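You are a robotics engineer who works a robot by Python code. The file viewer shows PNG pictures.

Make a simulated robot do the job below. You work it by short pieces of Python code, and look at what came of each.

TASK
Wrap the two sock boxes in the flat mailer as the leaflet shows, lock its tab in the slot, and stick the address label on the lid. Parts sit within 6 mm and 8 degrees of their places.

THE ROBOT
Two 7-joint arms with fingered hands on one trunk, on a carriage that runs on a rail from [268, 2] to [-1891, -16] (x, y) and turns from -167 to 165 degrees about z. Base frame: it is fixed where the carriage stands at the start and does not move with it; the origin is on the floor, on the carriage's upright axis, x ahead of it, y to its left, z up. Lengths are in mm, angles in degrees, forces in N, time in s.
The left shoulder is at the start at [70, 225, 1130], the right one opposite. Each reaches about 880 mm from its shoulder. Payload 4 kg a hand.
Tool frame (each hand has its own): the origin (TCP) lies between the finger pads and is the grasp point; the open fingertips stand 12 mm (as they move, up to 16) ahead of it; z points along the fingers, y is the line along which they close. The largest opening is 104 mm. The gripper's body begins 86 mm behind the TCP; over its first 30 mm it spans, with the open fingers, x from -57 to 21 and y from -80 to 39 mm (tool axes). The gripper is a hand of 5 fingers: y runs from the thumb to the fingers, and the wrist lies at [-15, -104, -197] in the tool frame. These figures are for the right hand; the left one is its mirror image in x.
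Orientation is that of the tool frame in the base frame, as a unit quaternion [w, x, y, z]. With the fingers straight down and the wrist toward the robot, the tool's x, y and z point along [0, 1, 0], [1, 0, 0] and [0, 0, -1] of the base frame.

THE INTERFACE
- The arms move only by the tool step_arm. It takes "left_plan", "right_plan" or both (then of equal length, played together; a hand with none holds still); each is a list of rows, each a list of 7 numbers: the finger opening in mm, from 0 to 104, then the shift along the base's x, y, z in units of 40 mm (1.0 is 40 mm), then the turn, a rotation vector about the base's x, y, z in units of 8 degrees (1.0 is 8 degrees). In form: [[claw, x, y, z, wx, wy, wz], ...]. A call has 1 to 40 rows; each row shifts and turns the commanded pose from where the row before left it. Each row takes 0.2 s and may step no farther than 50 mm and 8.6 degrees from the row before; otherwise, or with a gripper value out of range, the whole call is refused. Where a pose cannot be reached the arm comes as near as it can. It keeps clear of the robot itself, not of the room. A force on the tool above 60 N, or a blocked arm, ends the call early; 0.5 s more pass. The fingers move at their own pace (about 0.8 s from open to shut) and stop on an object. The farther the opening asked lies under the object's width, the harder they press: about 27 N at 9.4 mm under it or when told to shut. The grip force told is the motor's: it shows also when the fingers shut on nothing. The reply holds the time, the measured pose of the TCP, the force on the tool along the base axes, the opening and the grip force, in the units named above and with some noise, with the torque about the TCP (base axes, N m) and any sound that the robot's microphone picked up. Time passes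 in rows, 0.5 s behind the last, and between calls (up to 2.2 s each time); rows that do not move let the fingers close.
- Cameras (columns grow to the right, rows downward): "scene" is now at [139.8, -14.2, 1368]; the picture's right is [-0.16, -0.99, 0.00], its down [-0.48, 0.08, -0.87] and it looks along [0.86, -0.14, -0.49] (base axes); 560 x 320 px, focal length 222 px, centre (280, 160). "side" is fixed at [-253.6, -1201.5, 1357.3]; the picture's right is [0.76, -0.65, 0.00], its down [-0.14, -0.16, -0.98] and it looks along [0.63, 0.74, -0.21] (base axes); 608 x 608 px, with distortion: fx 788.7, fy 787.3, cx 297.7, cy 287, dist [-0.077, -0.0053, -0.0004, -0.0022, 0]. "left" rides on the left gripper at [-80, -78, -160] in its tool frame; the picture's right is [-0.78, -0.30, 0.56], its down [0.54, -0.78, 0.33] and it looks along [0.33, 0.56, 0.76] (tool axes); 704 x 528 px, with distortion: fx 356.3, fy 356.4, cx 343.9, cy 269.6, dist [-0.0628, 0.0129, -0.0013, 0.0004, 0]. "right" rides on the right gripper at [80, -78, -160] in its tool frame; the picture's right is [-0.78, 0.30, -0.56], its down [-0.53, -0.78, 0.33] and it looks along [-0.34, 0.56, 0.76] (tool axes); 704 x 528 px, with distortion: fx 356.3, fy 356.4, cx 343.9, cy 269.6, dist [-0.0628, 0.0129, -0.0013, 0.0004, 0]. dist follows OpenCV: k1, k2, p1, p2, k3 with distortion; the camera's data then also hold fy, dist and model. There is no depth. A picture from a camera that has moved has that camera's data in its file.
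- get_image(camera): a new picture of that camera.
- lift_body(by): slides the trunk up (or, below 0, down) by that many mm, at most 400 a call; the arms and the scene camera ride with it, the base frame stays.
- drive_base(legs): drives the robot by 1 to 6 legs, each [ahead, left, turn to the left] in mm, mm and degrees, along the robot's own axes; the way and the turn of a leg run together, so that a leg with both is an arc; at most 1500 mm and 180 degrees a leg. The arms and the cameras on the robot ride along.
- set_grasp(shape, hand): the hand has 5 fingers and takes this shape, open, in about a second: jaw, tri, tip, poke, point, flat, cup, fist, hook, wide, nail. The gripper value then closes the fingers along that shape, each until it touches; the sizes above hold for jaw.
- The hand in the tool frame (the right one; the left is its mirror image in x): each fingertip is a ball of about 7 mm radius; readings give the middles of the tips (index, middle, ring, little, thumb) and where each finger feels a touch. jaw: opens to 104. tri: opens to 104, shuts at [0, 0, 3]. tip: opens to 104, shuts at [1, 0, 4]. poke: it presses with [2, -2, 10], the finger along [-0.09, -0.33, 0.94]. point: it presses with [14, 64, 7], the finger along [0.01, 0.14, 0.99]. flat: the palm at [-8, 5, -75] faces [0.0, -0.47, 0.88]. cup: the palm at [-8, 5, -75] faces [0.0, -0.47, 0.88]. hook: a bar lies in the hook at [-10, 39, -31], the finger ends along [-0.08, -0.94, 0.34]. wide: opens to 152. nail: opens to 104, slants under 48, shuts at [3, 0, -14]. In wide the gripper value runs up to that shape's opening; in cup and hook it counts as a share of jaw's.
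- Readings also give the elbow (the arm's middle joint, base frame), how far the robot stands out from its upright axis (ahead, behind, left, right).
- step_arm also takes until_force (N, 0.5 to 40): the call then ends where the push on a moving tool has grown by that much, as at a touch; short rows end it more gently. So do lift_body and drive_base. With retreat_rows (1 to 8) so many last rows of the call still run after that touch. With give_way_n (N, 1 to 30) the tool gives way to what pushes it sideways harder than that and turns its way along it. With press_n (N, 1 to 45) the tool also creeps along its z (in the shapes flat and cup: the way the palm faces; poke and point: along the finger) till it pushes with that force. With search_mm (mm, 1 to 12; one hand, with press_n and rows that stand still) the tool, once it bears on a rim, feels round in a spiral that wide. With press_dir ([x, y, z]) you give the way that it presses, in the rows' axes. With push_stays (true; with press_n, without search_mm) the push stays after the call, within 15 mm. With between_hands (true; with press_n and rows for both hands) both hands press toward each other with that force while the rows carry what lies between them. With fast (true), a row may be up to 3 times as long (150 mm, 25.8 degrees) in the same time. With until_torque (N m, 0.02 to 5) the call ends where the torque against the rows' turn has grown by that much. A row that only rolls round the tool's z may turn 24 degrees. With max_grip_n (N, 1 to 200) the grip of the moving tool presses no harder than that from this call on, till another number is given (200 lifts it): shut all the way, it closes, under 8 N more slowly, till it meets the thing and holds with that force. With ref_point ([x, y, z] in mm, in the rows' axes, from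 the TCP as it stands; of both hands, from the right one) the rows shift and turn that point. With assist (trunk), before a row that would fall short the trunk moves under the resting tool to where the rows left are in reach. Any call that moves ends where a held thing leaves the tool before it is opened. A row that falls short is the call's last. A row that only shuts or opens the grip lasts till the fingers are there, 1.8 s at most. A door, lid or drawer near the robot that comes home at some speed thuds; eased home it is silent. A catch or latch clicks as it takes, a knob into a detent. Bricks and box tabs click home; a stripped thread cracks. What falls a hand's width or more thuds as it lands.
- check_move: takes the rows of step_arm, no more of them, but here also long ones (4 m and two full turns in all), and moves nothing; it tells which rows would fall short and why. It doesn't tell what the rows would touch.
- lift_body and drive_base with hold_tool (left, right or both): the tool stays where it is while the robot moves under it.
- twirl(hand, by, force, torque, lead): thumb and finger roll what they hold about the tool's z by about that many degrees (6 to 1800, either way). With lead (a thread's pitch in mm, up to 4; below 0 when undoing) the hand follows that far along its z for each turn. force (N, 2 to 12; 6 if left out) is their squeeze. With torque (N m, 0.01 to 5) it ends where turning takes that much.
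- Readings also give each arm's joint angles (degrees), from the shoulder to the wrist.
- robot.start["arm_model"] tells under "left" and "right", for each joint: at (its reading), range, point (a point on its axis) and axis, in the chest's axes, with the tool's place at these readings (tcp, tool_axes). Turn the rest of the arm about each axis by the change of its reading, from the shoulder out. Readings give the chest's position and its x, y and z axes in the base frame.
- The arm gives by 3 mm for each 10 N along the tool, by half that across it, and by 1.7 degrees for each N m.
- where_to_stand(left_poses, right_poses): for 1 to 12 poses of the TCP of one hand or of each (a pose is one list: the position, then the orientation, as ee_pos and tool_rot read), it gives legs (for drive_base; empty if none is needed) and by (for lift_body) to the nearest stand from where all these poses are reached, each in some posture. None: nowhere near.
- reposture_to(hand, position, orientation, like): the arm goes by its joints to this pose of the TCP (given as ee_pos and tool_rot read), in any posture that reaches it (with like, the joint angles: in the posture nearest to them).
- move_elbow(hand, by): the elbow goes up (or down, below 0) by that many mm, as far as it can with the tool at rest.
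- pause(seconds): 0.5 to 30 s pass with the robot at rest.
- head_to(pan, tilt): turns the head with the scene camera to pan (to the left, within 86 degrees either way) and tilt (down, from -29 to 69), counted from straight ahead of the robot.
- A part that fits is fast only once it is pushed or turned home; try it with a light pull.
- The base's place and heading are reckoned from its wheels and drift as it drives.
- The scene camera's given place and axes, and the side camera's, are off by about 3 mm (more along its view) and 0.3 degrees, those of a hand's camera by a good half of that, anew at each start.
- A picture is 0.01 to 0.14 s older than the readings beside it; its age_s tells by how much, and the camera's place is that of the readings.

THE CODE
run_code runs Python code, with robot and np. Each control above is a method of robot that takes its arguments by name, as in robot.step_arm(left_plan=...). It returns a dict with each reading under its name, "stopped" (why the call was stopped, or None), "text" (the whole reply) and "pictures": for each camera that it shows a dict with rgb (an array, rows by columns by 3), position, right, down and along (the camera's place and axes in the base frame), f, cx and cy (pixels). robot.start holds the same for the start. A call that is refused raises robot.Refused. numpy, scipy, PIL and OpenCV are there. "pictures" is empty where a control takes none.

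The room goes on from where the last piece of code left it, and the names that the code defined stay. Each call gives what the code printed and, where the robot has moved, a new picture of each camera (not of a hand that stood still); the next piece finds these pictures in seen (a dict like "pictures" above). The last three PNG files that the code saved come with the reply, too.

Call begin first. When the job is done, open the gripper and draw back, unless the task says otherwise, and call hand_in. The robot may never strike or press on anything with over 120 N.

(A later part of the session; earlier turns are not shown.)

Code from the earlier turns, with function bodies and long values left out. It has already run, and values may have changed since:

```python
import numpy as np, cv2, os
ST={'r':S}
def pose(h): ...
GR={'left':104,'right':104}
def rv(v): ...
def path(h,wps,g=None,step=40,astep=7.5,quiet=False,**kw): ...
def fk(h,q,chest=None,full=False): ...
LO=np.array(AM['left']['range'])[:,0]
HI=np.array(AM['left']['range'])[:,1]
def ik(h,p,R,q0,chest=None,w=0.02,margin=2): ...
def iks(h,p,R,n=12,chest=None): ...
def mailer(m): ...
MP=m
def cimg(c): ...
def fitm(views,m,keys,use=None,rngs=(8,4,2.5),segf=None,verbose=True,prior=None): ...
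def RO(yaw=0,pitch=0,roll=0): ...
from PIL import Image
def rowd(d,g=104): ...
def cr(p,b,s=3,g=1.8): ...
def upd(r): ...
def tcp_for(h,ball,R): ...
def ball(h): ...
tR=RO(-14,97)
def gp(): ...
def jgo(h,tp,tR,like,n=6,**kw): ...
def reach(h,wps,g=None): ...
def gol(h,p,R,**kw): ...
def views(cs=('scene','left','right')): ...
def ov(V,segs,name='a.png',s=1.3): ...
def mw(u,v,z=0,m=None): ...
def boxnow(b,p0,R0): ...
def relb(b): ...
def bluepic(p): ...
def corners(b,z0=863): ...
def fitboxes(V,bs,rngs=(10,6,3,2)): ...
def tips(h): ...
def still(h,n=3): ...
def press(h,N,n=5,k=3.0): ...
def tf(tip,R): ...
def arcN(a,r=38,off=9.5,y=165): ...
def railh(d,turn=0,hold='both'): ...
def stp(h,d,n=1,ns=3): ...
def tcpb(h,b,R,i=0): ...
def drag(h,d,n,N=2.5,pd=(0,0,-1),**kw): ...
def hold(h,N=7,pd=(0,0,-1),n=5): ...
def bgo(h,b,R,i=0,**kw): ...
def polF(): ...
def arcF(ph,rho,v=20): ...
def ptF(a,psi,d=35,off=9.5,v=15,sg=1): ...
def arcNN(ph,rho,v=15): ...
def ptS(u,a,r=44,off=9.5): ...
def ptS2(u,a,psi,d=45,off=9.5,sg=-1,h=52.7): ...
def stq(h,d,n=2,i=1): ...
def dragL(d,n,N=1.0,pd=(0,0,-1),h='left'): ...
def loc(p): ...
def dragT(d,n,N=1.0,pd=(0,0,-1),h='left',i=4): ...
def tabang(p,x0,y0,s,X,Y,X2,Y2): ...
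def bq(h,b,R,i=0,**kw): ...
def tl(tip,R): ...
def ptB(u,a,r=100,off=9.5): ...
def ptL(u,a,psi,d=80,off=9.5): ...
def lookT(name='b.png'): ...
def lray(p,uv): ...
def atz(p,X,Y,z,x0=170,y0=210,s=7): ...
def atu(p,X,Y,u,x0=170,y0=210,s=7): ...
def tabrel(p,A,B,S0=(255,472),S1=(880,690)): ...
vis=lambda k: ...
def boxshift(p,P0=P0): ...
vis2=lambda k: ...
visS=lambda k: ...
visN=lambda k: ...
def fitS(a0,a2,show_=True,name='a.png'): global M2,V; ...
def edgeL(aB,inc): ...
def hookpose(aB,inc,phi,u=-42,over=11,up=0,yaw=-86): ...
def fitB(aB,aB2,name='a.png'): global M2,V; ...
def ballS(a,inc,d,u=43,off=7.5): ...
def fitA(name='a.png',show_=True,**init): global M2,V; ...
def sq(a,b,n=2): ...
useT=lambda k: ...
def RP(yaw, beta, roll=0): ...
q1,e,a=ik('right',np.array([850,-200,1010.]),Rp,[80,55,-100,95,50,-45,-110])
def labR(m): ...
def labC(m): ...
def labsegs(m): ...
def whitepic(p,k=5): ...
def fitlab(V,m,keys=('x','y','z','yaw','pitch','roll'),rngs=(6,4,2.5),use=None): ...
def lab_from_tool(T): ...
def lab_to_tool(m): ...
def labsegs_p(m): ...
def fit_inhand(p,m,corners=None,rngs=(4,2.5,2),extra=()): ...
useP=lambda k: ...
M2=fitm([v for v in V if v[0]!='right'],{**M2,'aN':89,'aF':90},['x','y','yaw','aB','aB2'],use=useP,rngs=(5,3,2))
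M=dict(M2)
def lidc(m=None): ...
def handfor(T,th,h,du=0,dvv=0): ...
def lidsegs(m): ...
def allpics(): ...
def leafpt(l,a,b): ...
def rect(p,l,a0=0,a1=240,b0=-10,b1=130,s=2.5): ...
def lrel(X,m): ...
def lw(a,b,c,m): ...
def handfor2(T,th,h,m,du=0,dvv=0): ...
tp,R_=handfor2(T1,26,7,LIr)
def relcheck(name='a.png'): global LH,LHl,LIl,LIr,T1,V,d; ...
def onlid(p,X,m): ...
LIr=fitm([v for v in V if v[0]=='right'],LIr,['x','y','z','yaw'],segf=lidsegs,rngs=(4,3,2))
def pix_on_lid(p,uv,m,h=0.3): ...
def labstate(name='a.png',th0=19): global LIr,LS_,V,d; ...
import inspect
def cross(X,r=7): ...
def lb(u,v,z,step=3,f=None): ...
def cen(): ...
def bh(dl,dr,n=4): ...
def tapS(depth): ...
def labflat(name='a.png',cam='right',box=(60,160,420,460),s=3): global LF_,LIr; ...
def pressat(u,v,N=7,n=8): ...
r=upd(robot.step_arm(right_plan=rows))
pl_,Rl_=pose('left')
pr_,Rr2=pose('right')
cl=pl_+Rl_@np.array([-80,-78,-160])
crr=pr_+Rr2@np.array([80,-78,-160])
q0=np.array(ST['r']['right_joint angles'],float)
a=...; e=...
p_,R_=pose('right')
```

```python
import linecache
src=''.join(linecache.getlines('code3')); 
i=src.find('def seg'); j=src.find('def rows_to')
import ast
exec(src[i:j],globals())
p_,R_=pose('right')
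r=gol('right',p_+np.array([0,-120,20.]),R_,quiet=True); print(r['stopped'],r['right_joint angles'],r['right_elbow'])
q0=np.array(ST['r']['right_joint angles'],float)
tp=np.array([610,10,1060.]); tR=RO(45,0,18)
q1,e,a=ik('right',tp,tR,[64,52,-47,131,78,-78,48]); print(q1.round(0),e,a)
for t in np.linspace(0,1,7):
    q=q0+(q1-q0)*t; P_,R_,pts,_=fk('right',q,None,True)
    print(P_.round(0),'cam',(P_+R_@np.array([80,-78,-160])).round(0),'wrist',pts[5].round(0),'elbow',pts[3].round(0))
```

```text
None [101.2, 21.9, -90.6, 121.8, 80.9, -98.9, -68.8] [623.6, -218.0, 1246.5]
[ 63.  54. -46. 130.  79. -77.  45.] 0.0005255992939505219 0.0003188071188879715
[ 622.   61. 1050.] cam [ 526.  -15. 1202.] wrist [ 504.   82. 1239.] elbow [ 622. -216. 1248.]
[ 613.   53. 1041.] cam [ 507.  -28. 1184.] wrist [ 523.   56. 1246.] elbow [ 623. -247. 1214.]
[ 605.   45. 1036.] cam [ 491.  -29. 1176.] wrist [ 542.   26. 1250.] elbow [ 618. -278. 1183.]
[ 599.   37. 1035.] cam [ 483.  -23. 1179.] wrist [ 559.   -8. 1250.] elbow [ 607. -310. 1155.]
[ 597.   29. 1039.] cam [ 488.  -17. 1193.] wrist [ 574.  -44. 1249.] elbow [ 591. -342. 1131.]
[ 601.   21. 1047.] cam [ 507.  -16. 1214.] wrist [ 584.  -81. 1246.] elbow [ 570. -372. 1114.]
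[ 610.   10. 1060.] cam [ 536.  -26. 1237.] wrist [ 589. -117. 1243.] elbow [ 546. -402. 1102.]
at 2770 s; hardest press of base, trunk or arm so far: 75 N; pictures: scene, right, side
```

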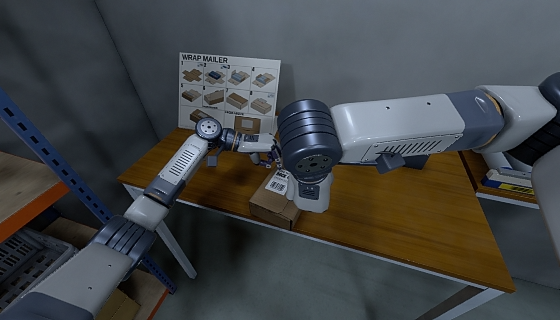

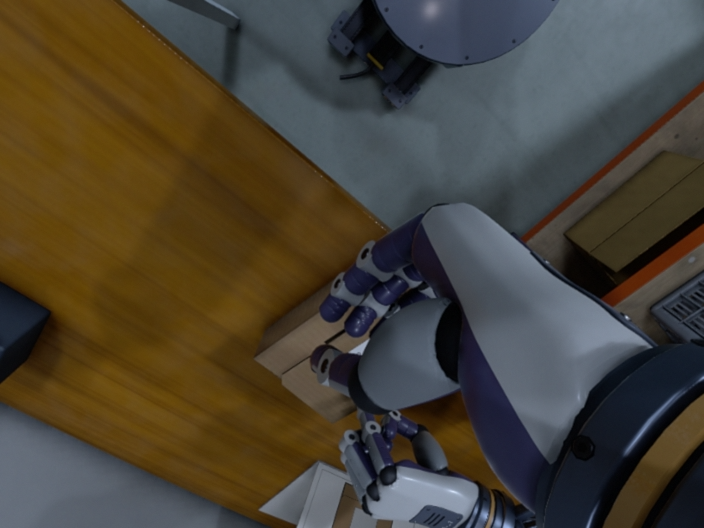

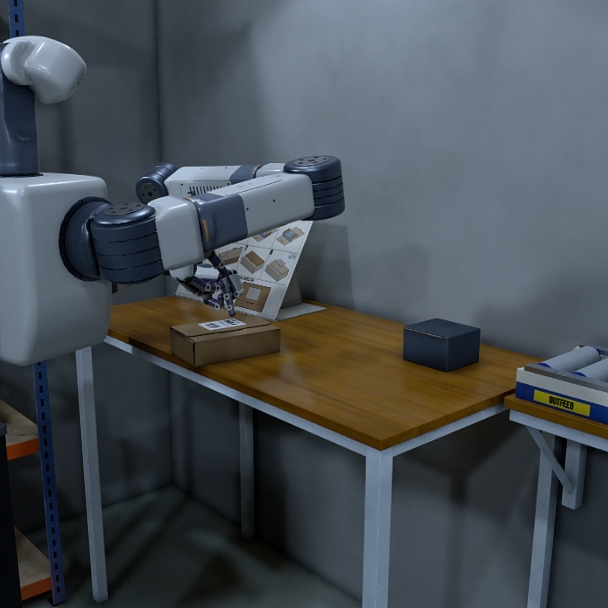

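```python
r=jgo('right',tp,tR,[64,52,-47,131,78,-78,48],n=7,quiet=True)
ST['r'].pop('heard',None)
pressat(-28,22); pressat(-28,-16); pressat(3,2,N=9,n=12)
upd(robot.step_arm(left_plan=[rowd((0,0,6),104)]*4))
print(ST['r'].get('heard'), ST['r']['left_joint angles'])
```

```text
to [ 63.  54. -46. 130.  79. -77.  45.] [array([ 614.,   54., 1043.]), array([ 607.,   47., 1037.]), array([ 601.,   40., 1035.]), array([ 598.,   34., 1036.]), array([ 598.,   27., 1040.]), array([ 602.,   20., 1049.]), array([ 610.,   10., 1060.])]
[81.2, 60.1, -67.0, 129.4, 84.0, -65.6, 46.9] [539.8, -421.4, 1158.9]
  L None [0.06 0.12 0.13] [-28.   20.4  10.9] [[-2.7, -1.7, 8.0], None, None, None, None]
press -28 22 None [-0.2, 1.9, 7.2] [-30.1  19.1   2.3] None
  L None [-0.18  0.14 -0.1 ] [-27.7 -17.7  14.2] [[-2.8, 1.1, 8.3], None, None, None, None]
press -28 -16 None [0.4, 0.8, 7.6] [-28.2 -17.2   2.5] None
  L None [ 0.46 -0.05 -0.01] [ 3.4  0.5 12.7] [[-2.8, 0.9, 8.7], None, None, None, None]
press 3 2 None [1.1, -0.3, 9.6] [2.1 2.2 2.3] None
None [43.3, 23.0, -31.3, 80.8, 100.1, -72.0, -61.3]
at 2797 s; hardest press of base, trunk or arm so far: 75 N; pictures: scene, right, left, side
```

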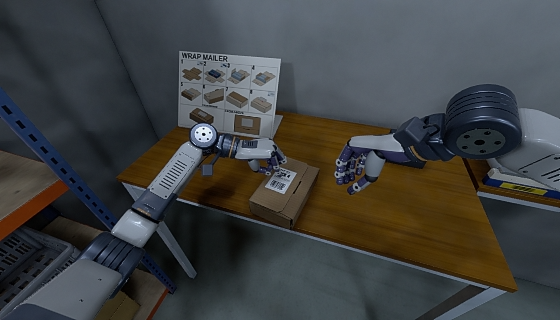

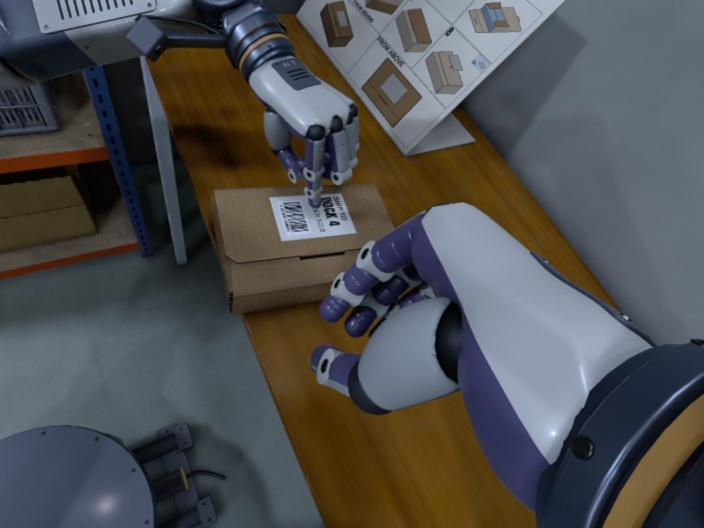

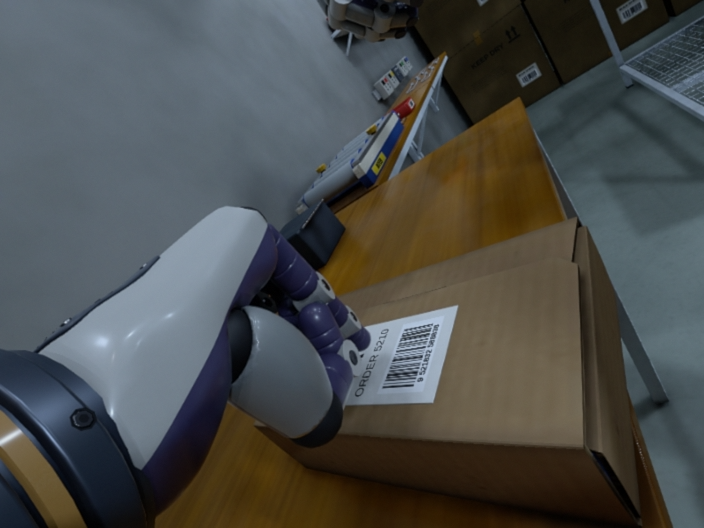

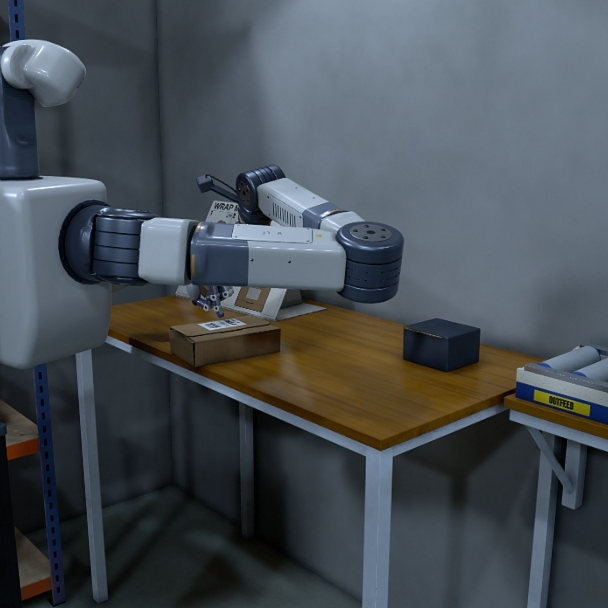

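```python
pr=cimg('right'); pl=cimg('left')
Image.fromarray(cr(pr,(190,160,420,330),6,1.5)).save('a.png')
Image.fromarray(cr(pl,(440,190,704,528),4,1.8)).save('b.png')
fitA('c.png')
print({k:round(float(v),1) for k,v in M2.items()})
```

```text
{'x': 700.4, 'y': 163.4, 'yaw': -8.6, 'aS': 87.4, 'aS2': 87.2, 'aB': 89.7, 'aB2': 89.3} n 442 med 0.24
{'x': 700.4, 'y': 163.4, 'z': 863.4, 'yaw': -8.6, 'L': 205.3, 'W': 127.5, 'ew': 122.5, 'eh': 48.2, 'dl': 50.7, 'dw': 98.3, 'fh': 52.7, 'sl': 61.8, 'sw': 193.1, 'so': 31.0, 'bh': 54.7, 'll': 96.8, 'tl': 15.3, 'tw': 50.0, 'aN': 89.0, 'aN2': 98.0, 'aF': 90.0, 'aF2': 95.0, 'aS': 87.4, 'aS2': 87.2, 'aB': 89.7, 'aB2': 89.3, 'aT': 95.7, 'hy': -11.0, 'th': 3.9, 'ro': -7.6}
at 2797 s; hardest press of base, trunk or arm so far: 75 N; pictures: a.png, b.png, c.png
```

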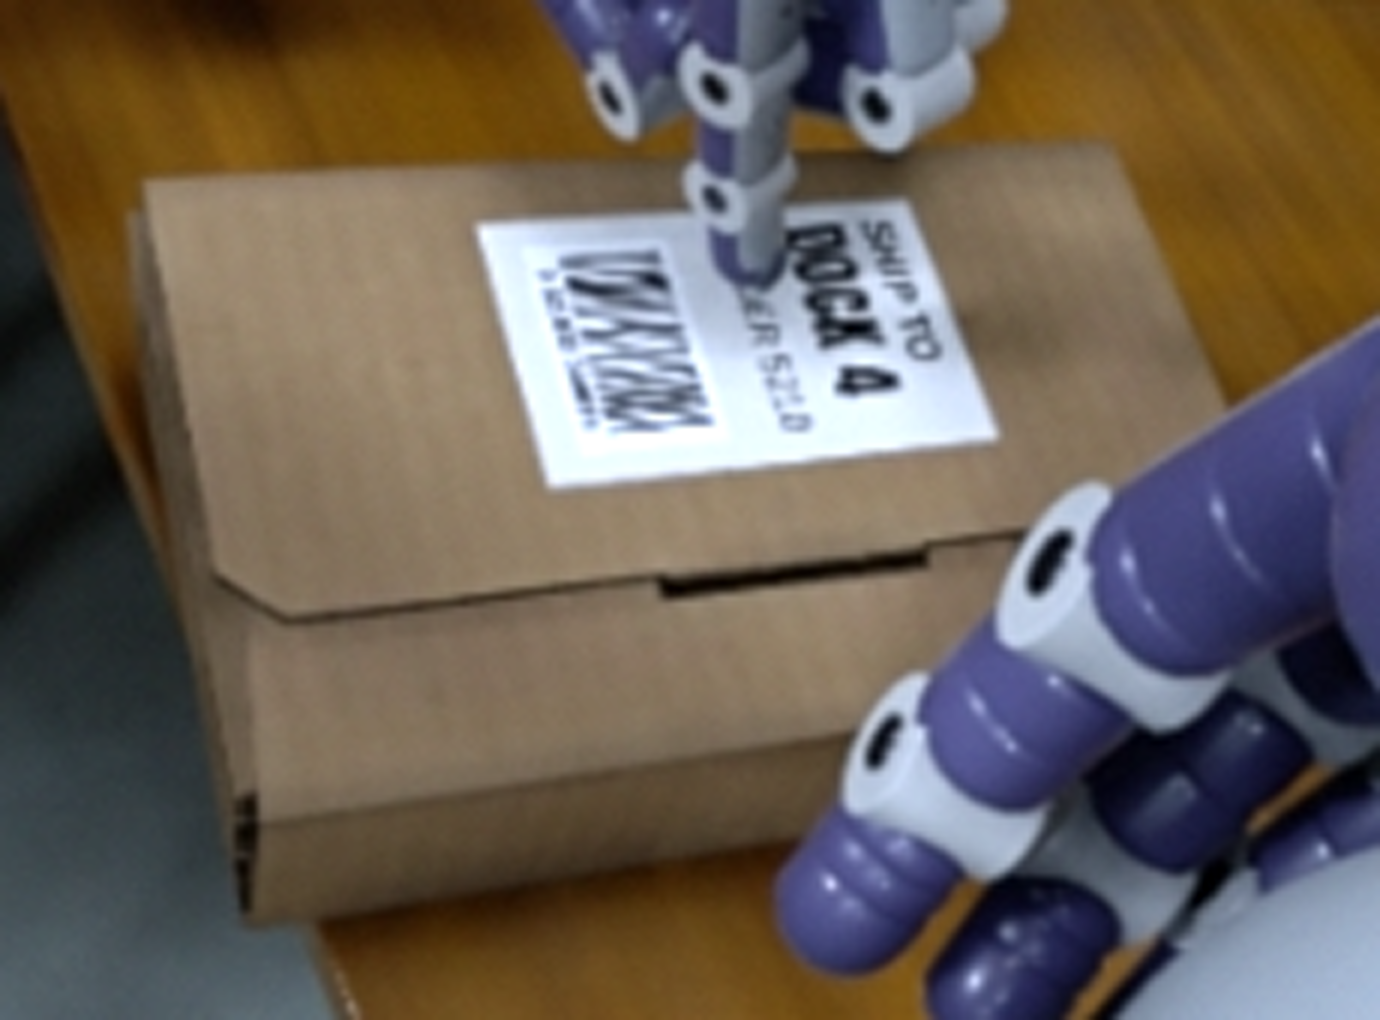

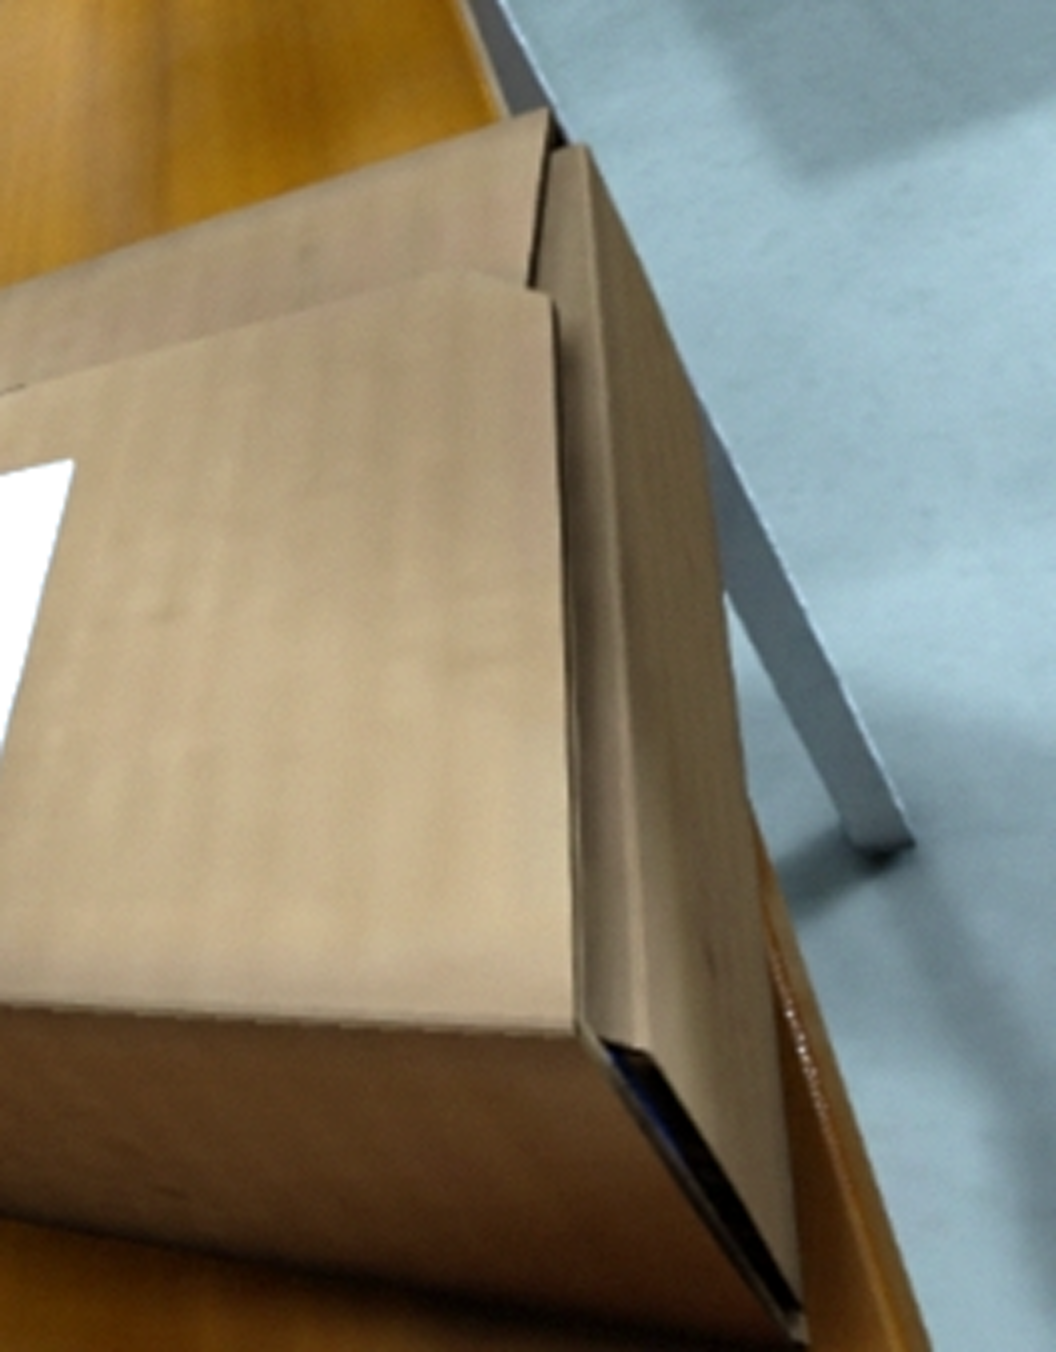

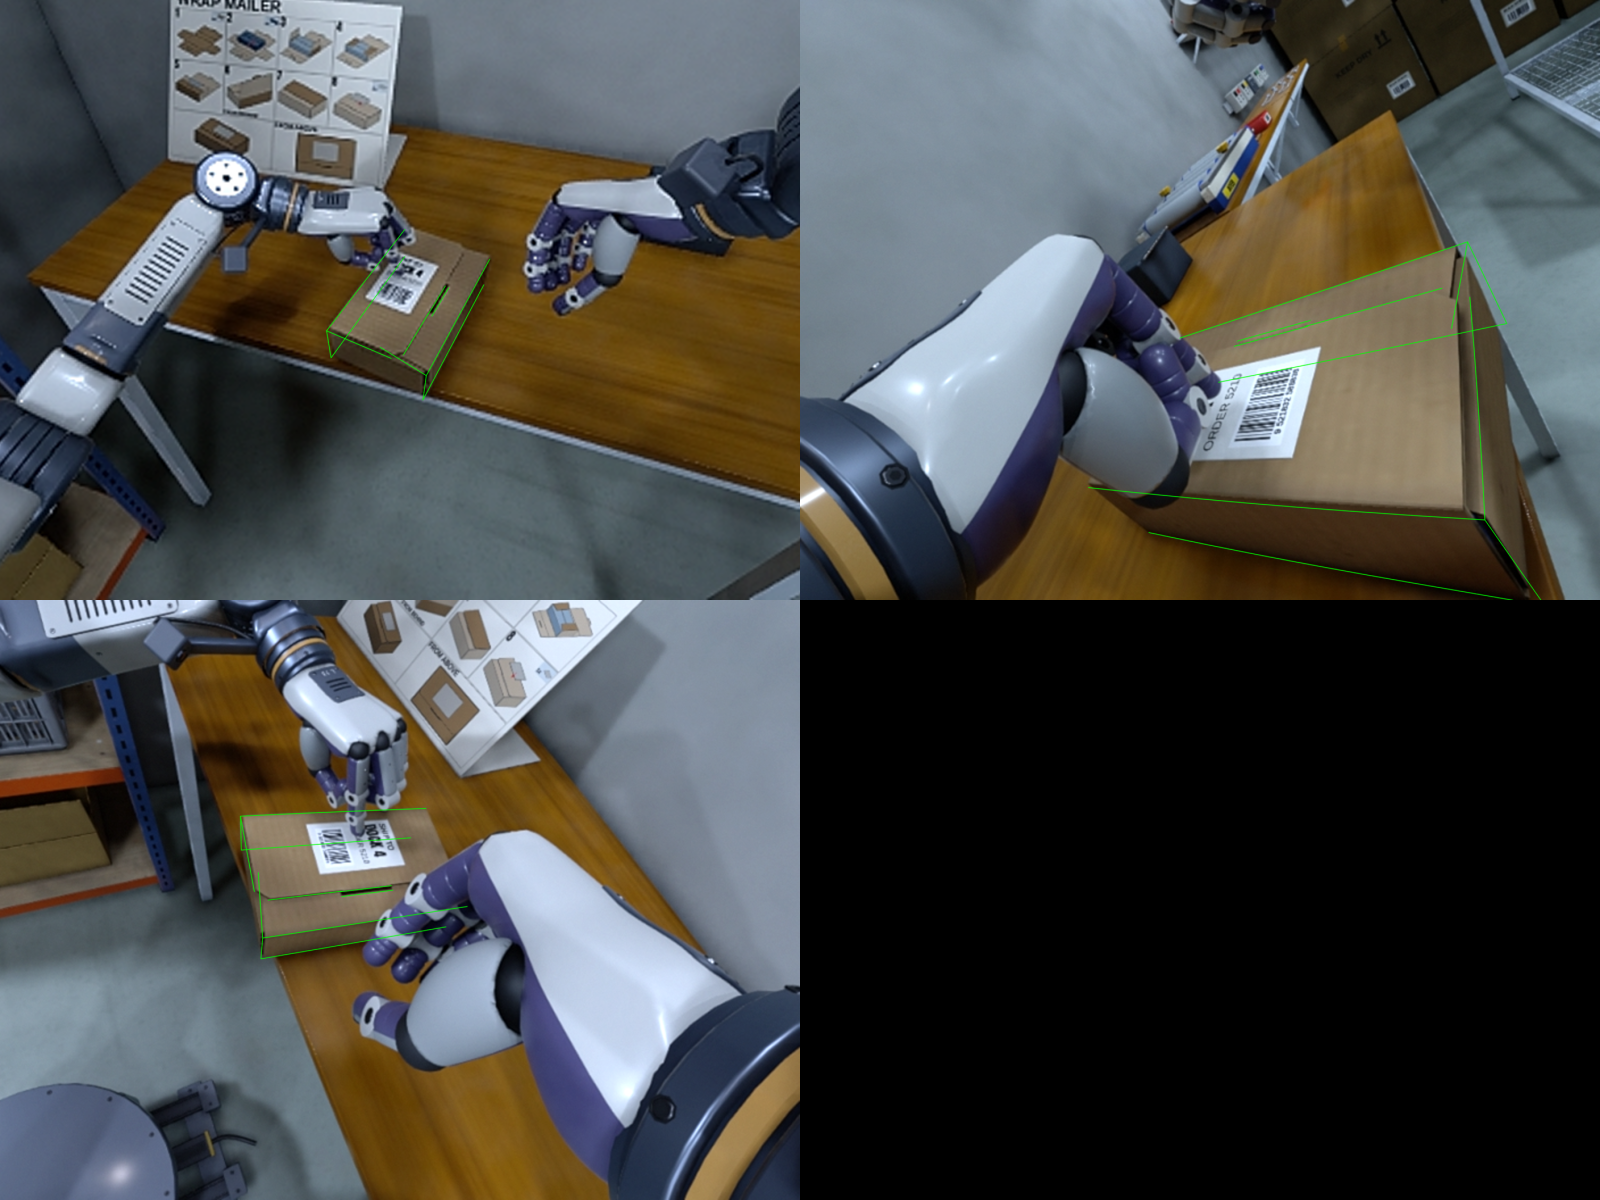

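```python
ST['r'].pop('heard',None)
for u,v in [(-34,2),(-13,22),(-13,-16),(20,-16),(20,22),(40,2)]: pressat(u,v,N=6,n=6)
upd(robot.step_arm(left_plan=[rowd((0,0,8),104)]*6))
print(ST['r'].get('heard'))
```

```text
L None [-0.24 -0.33  0.03] [-33.5  -0.7  14.8] [[-2.0, -2.1, 6.2], None, None, None, None]
press -34 2 None [0.6, -0.2, 5.8] [-31.3  -1.2   3.9] None
  L None [-0.2   0.07 -0.05] [-15.1  21.3   9.4] [[-3.6, 2.0, 8.6], None, None, None, None]
press -13 22 None [0.9, 0.0, 6.0] [-12.2  18.8   3.1] None
  L None [-0.12 -0.39 -0.04] [-13.2 -14.7  13.2] [[-2.7, -0.6, 6.7], None, None, None, None]
press -13 -16 None [-0.1, 0.6, 6.1] [-13.4 -15.2   1.7] None
  L None [0.11 0.2  0.14] [ 19.8 -14.5  14.8] [[-3.5, -2.3, 6.9], None, None, None, None]
press 20 -16 None [0.5, 0.2, 6.1] [ 21.8 -17.4   2.2] None
  L None [ 0.08  0.06 -0.25] [20.7 21.2 11.6] [[-2.4, -2.3, 7.2], None, None, None, None]
press 20 22 None [-1.5, -0.2, 3.7] [19.9 21.   4. ] None
  L None [0.17 0.34 0.03] [38.2  2.4 11.2] [[-2.0, -2.4, 7.9], None, None, None, None]
press 40 2 None [-0.2, 0.3, 6.2] [38.5  1.7  2.2] None
None
at 2838 s; hardest press of base, trunk or arm so far: 75 N; pictures: scene, left, side
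```

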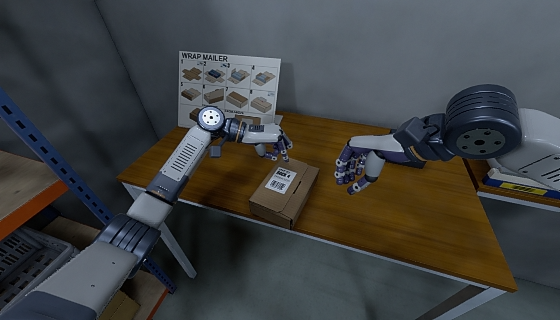

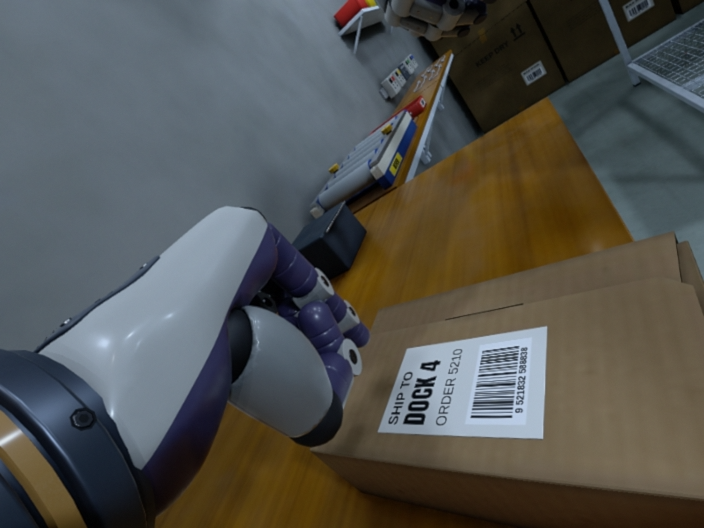

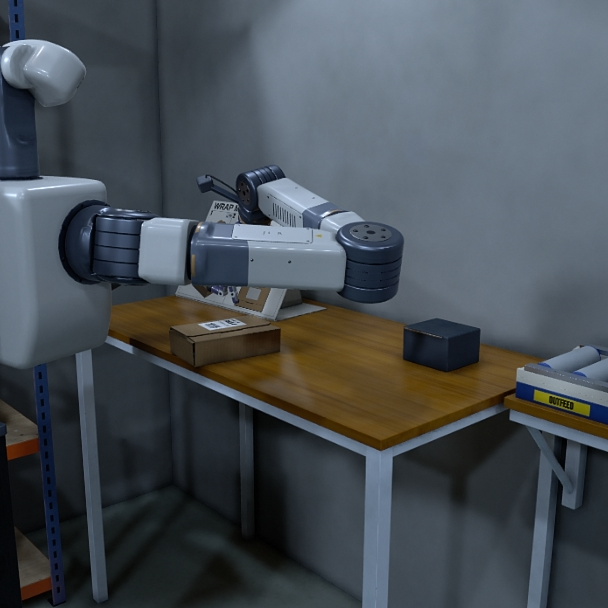

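```python
hits=[k for k in range(1,410) if 'sq(' in ''.join(linecache.getlines('code%d'%k))]
print(hits)
k0=[k for k in hits if 'def sq(' in ''.join(linecache.getlines('code%d'%k))][-1]
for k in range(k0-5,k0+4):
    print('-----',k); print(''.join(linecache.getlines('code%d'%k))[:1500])
```

```text
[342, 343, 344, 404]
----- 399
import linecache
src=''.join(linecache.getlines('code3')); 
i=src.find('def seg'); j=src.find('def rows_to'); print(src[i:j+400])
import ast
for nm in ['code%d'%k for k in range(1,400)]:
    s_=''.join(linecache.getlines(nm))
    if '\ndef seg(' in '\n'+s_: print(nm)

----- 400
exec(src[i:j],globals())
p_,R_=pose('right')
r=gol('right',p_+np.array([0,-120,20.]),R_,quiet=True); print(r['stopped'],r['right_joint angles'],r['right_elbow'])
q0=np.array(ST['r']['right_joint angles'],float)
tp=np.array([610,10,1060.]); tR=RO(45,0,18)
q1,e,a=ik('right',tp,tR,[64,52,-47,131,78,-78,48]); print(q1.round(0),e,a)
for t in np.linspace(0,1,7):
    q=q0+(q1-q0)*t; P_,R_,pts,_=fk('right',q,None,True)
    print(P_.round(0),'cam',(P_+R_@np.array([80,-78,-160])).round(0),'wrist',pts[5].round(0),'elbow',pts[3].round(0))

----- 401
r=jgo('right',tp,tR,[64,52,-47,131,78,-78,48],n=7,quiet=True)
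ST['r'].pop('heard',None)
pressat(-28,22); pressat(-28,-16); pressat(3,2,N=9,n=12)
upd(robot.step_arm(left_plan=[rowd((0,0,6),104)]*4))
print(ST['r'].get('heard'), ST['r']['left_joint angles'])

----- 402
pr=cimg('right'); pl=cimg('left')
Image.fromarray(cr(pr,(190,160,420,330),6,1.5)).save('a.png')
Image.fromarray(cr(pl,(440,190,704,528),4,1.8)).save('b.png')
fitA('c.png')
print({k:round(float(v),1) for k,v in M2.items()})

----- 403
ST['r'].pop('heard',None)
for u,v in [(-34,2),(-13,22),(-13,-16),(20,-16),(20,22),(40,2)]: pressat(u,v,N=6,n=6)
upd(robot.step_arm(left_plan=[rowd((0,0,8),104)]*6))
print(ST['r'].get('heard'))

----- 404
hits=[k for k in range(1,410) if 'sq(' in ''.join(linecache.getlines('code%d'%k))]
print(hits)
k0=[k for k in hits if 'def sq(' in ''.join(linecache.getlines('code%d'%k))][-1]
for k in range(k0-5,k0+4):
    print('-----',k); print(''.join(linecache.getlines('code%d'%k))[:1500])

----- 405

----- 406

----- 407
at 2838 s; hardest press of base, trunk or arm so far: 75 N; pictures: none, as the robot has not moved
```

```python
M=dict(M2); U=rv([0,0,M['yaw']])[:,0]; dv=rv([0,0,M['yaw']])[:,1]
pl_,Rl_=pose('left')
gol('left',pl_+np.array([-30,50,50.]),RO(-70,18),quiet=True,step=25)
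upd(robot.set_grasp(shape='flat',hand='left')); GR['left']=104
print([loc(t) for t in tips('left')])
upd(robot.set_grasp(shape='poke',hand='right')); GR['right']=104
RL=RO(-48,15)
w=[(tcpb('left',mw(-135,-5,125),RO(-58,15),2),RO(-58,15)),(tcpb('left',mw(-137,-10,40),RL,2),RL)]
RR=RO(45,0,18)
wr=[(tcp_for('right',mw(60,-100,150),RR),RR),(tcp_for('right',mw(140,-10,105),RR),RR)]
if reach('right',wr): path('right',wr,step=25,astep=5,quiet=True)
print([loc(t) for t in tips('right')],ST['r']['right_joint angles'],ST['r']['right_elbow'])
if reach('left',w): path('left',w,step=20,quiet=True)
print([loc(t) for t in tips('left')],ST['r']['left_joint angles'],ST['r']['left_elbow'])
V=views()
M2=fitm(V,{**M2,'aN':86,'aN2':98},['aN'],use=lambda k:k in('Nc1','Nwl','Nwr'),rngs=(5,3,2))
M2=fitm(V,{**M2,'aF':88,'aF2':95},['aF'],use=lambda k:k in('Fc1','Fwl','Fwr'),rngs=(5,3,2))
ov(V,[v for k,v in mailer(M2).items() if k in('Fc1','Fwl','Fwr','Nc1','Nwr','Nwl','Swf','Sc0')])
d=dict(V); Image.fromarray(cr(d['right'],(100,120,400,500),3,1.5)).save('b.png')
```

```text
[array([ 32.5, -11.3, 211.4]), array([ 55.8,  -9.5, 207.3]), array([ 68.6,  10.3, 205.5]), array([ 77.8,  43.6, 211.4]), array([-19.1,  11. , 224.5])]
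[array([140.5,  -9. , 106. ]), array([157.8, -27.5, 150.1]), array([170.8, -41. , 153. ]), array([180.5, -50.9, 156.4]), array([146.2, -18.1, 149.3])] [77.9, 26.3, -72.7, 68.2, 84.6, -57.5, 13.8] [615.5, -242.0, 1119.5]
[array([-167.5,  -42.9,   40.7]), array([-144.9,  -33. ,   38.2]), array([-138.4,  -10.9,   39.6]), array([-143.1,   22.4,   44.6]), array([-220.5,  -37.3,   50.8])] [0.6, 52.9, -24.5, 133.0, 64.7, -50.8, -20.9] [114.5, 500.4, 968.5]
{'aN': 103.5} n 41 med 0.16
{'aF': 89.4} n 38 med 0.28
at 2850 s; hardest press of base, trunk or arm so far: 75 N; pictures: scene, right, left, side, a.png, b.png
```

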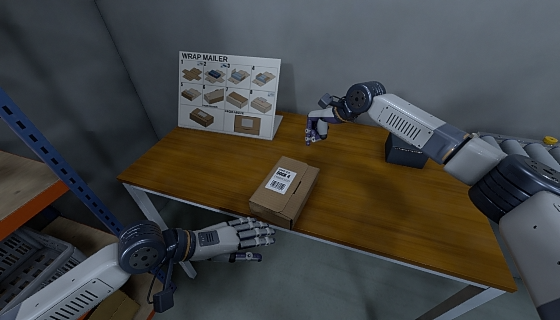

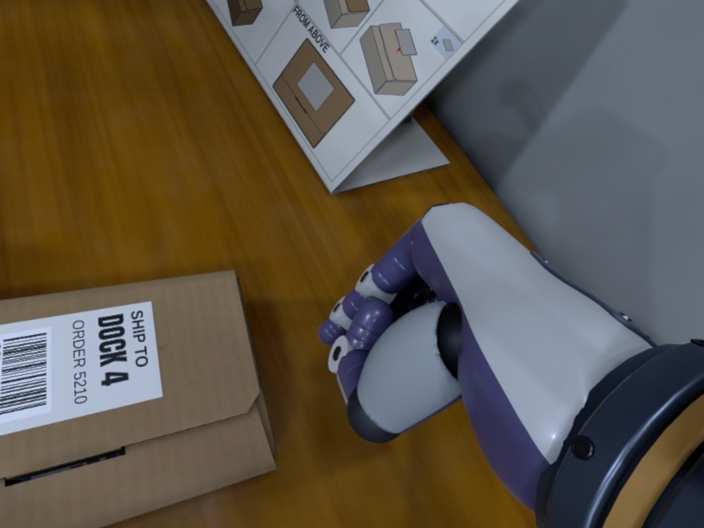

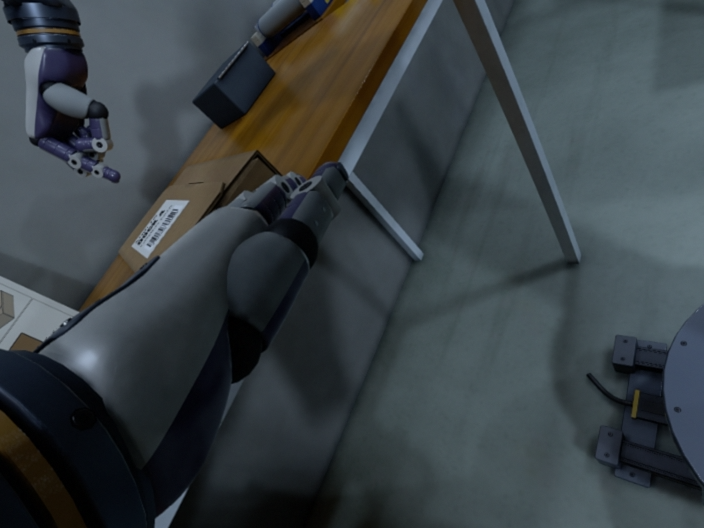

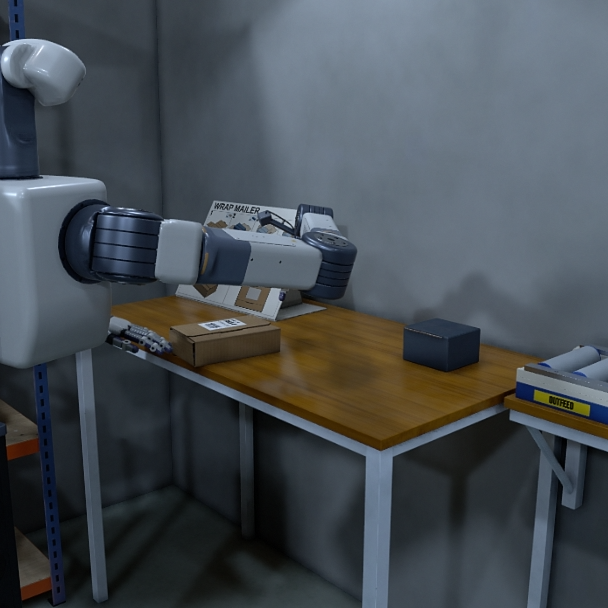

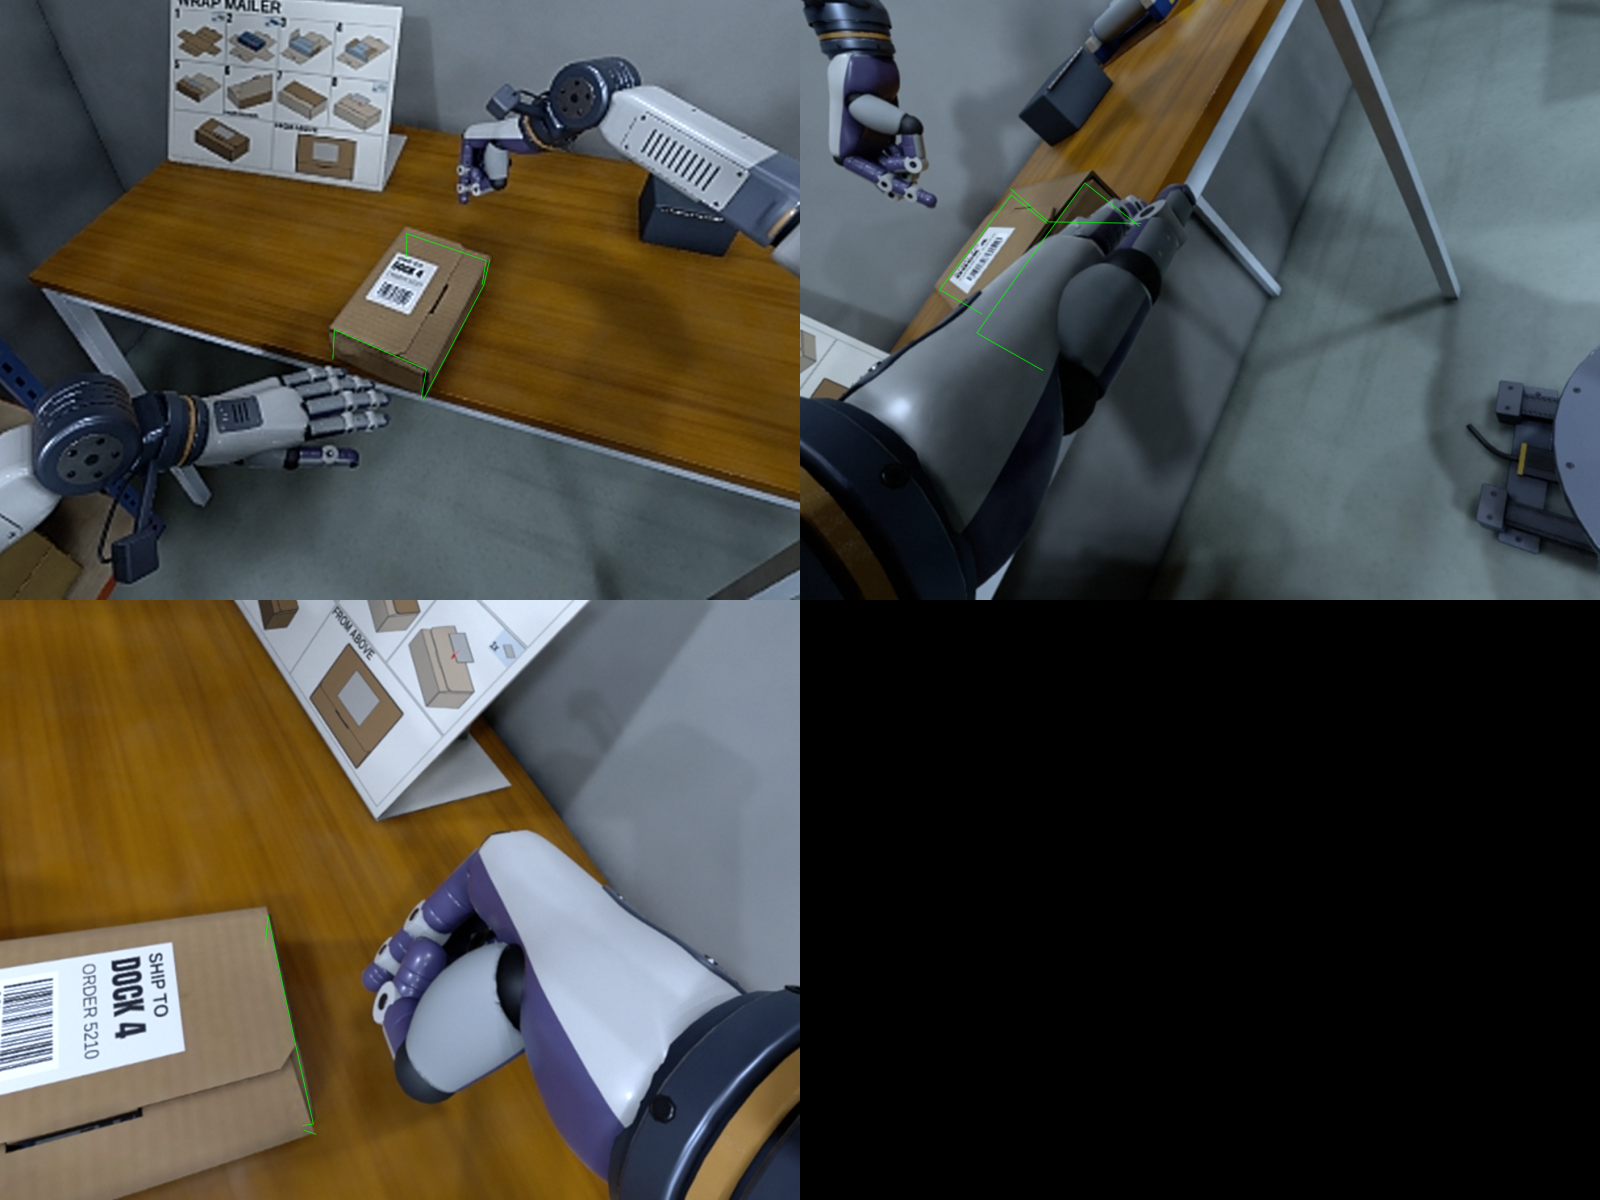

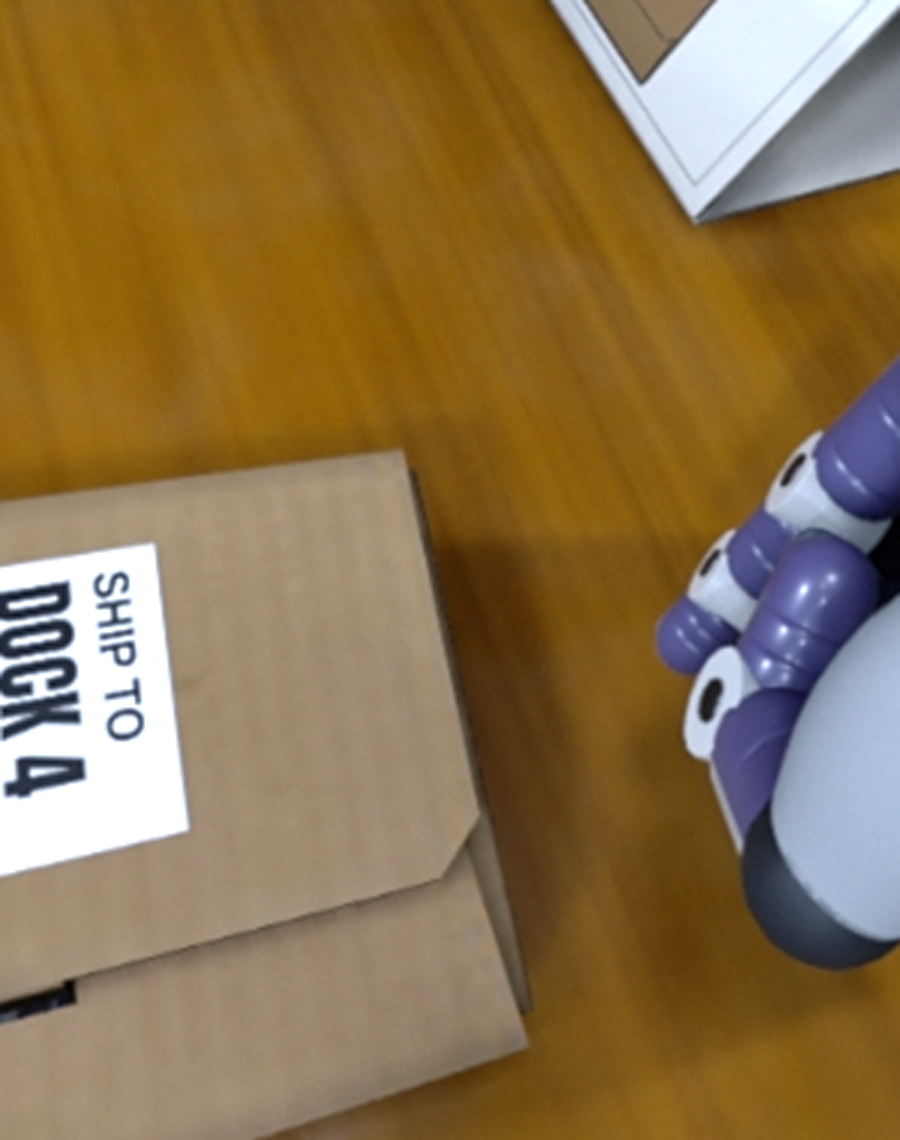

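```python
M2['aN']=86
ST['r'].pop('heard',None)
bq('right',mw(122,-10,38),RR,step=15)
bq('left',mw(-121,-10,38),RL,i=2,step=8)
fl=fr=0
for k in range(10):
    s_=2.2 if max(fl,fr)<0.6 else 1.2
    fl,fr=sq(s_,s_)
    if min(fl,fr)>3.2 or max(fl,fr)>4.5: break
print(ST['r']['left_touch'],ST['r']['right_touch'],ST['r'].get('heard'))
V=views(); d=dict(V)
Image.fromarray(cr(d['right'],(0,150,400,520),3,1.5)).save('b.png'); Image.fromarray(np.hstack([cr(d['left'],(170,100,330,240),5,2.2),cr(d['scene'],(235,150,335,250),7,2)])).save('c.png')
```

```text
None [-0.11  0.    0.23] [120.4 -11.1  37.7] [[6.1, 7.0, 1.8], None, None, None, None]
   None [ 0.4   0.28 -0.13] [-120.7   -8.3   36.8] [[-4.0, 2.8, 9.6], None, None, None, None]
L [-118.2   -9.5   36.9] 0.3 0.1  R [117.8 -10.7  37. ] -0.2 0.2 [1.8, 0.9, 2.7] None
L [-115.9   -9.5   38.3] 0.0 -0.0  R [115.9 -11.4  36.7] 0.0 0.1 [1.8, 0.9, 2.7] None
L [-115.4   -9.5   37.2] -0.1 -0.2  R [115.  -10.5  37.3] 0.1 -0.2 [1.8, 0.9, 2.7] None
L [-111.1   -8.4   36.2] -0.5 -0.0  R [109.8 -10.6  37.5] 0.6 0.2 [3.1, -0.8, 3.5] None
L [-111.    -6.8   34.2] -0.9 -0.0  R [109.7 -11.5  36.1] 0.2 -0.2 [2.0, 1.2, 2.8] None
L [-106.5   -8.    41.5] -1.1 0.3  R [109.5 -12.1  37.2] 0.7 0.0 [2.0, 1.2, 2.8] None
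L [-109.3   -8.9   38.2] -0.9 0.3  R [106.1 -12.6  35.8] 2.3 0.0 [1.8, -1.7, 2.9] None
L [-105.4   -8.6   39.1] -3.0 0.2  R [107.2  -9.8  35.1] 2.3 -0.6 [2.0, 1.8, 3.7] None
L [-105.9   -9.9   39.3] -5.4 0.0  R [107.8  -9.9  35.4] 5.2 0.2 [2.0, 1.8, 3.7] None
[None, None, [36.2, 105.4, -24.9], None, None] [[6.1, -1.3, 5.4], None, None, None, None] None
at 2866 s; hardest press of base, trunk or arm so far: 75 N; pictures: scene, right, left, side, b.png, c.png
```

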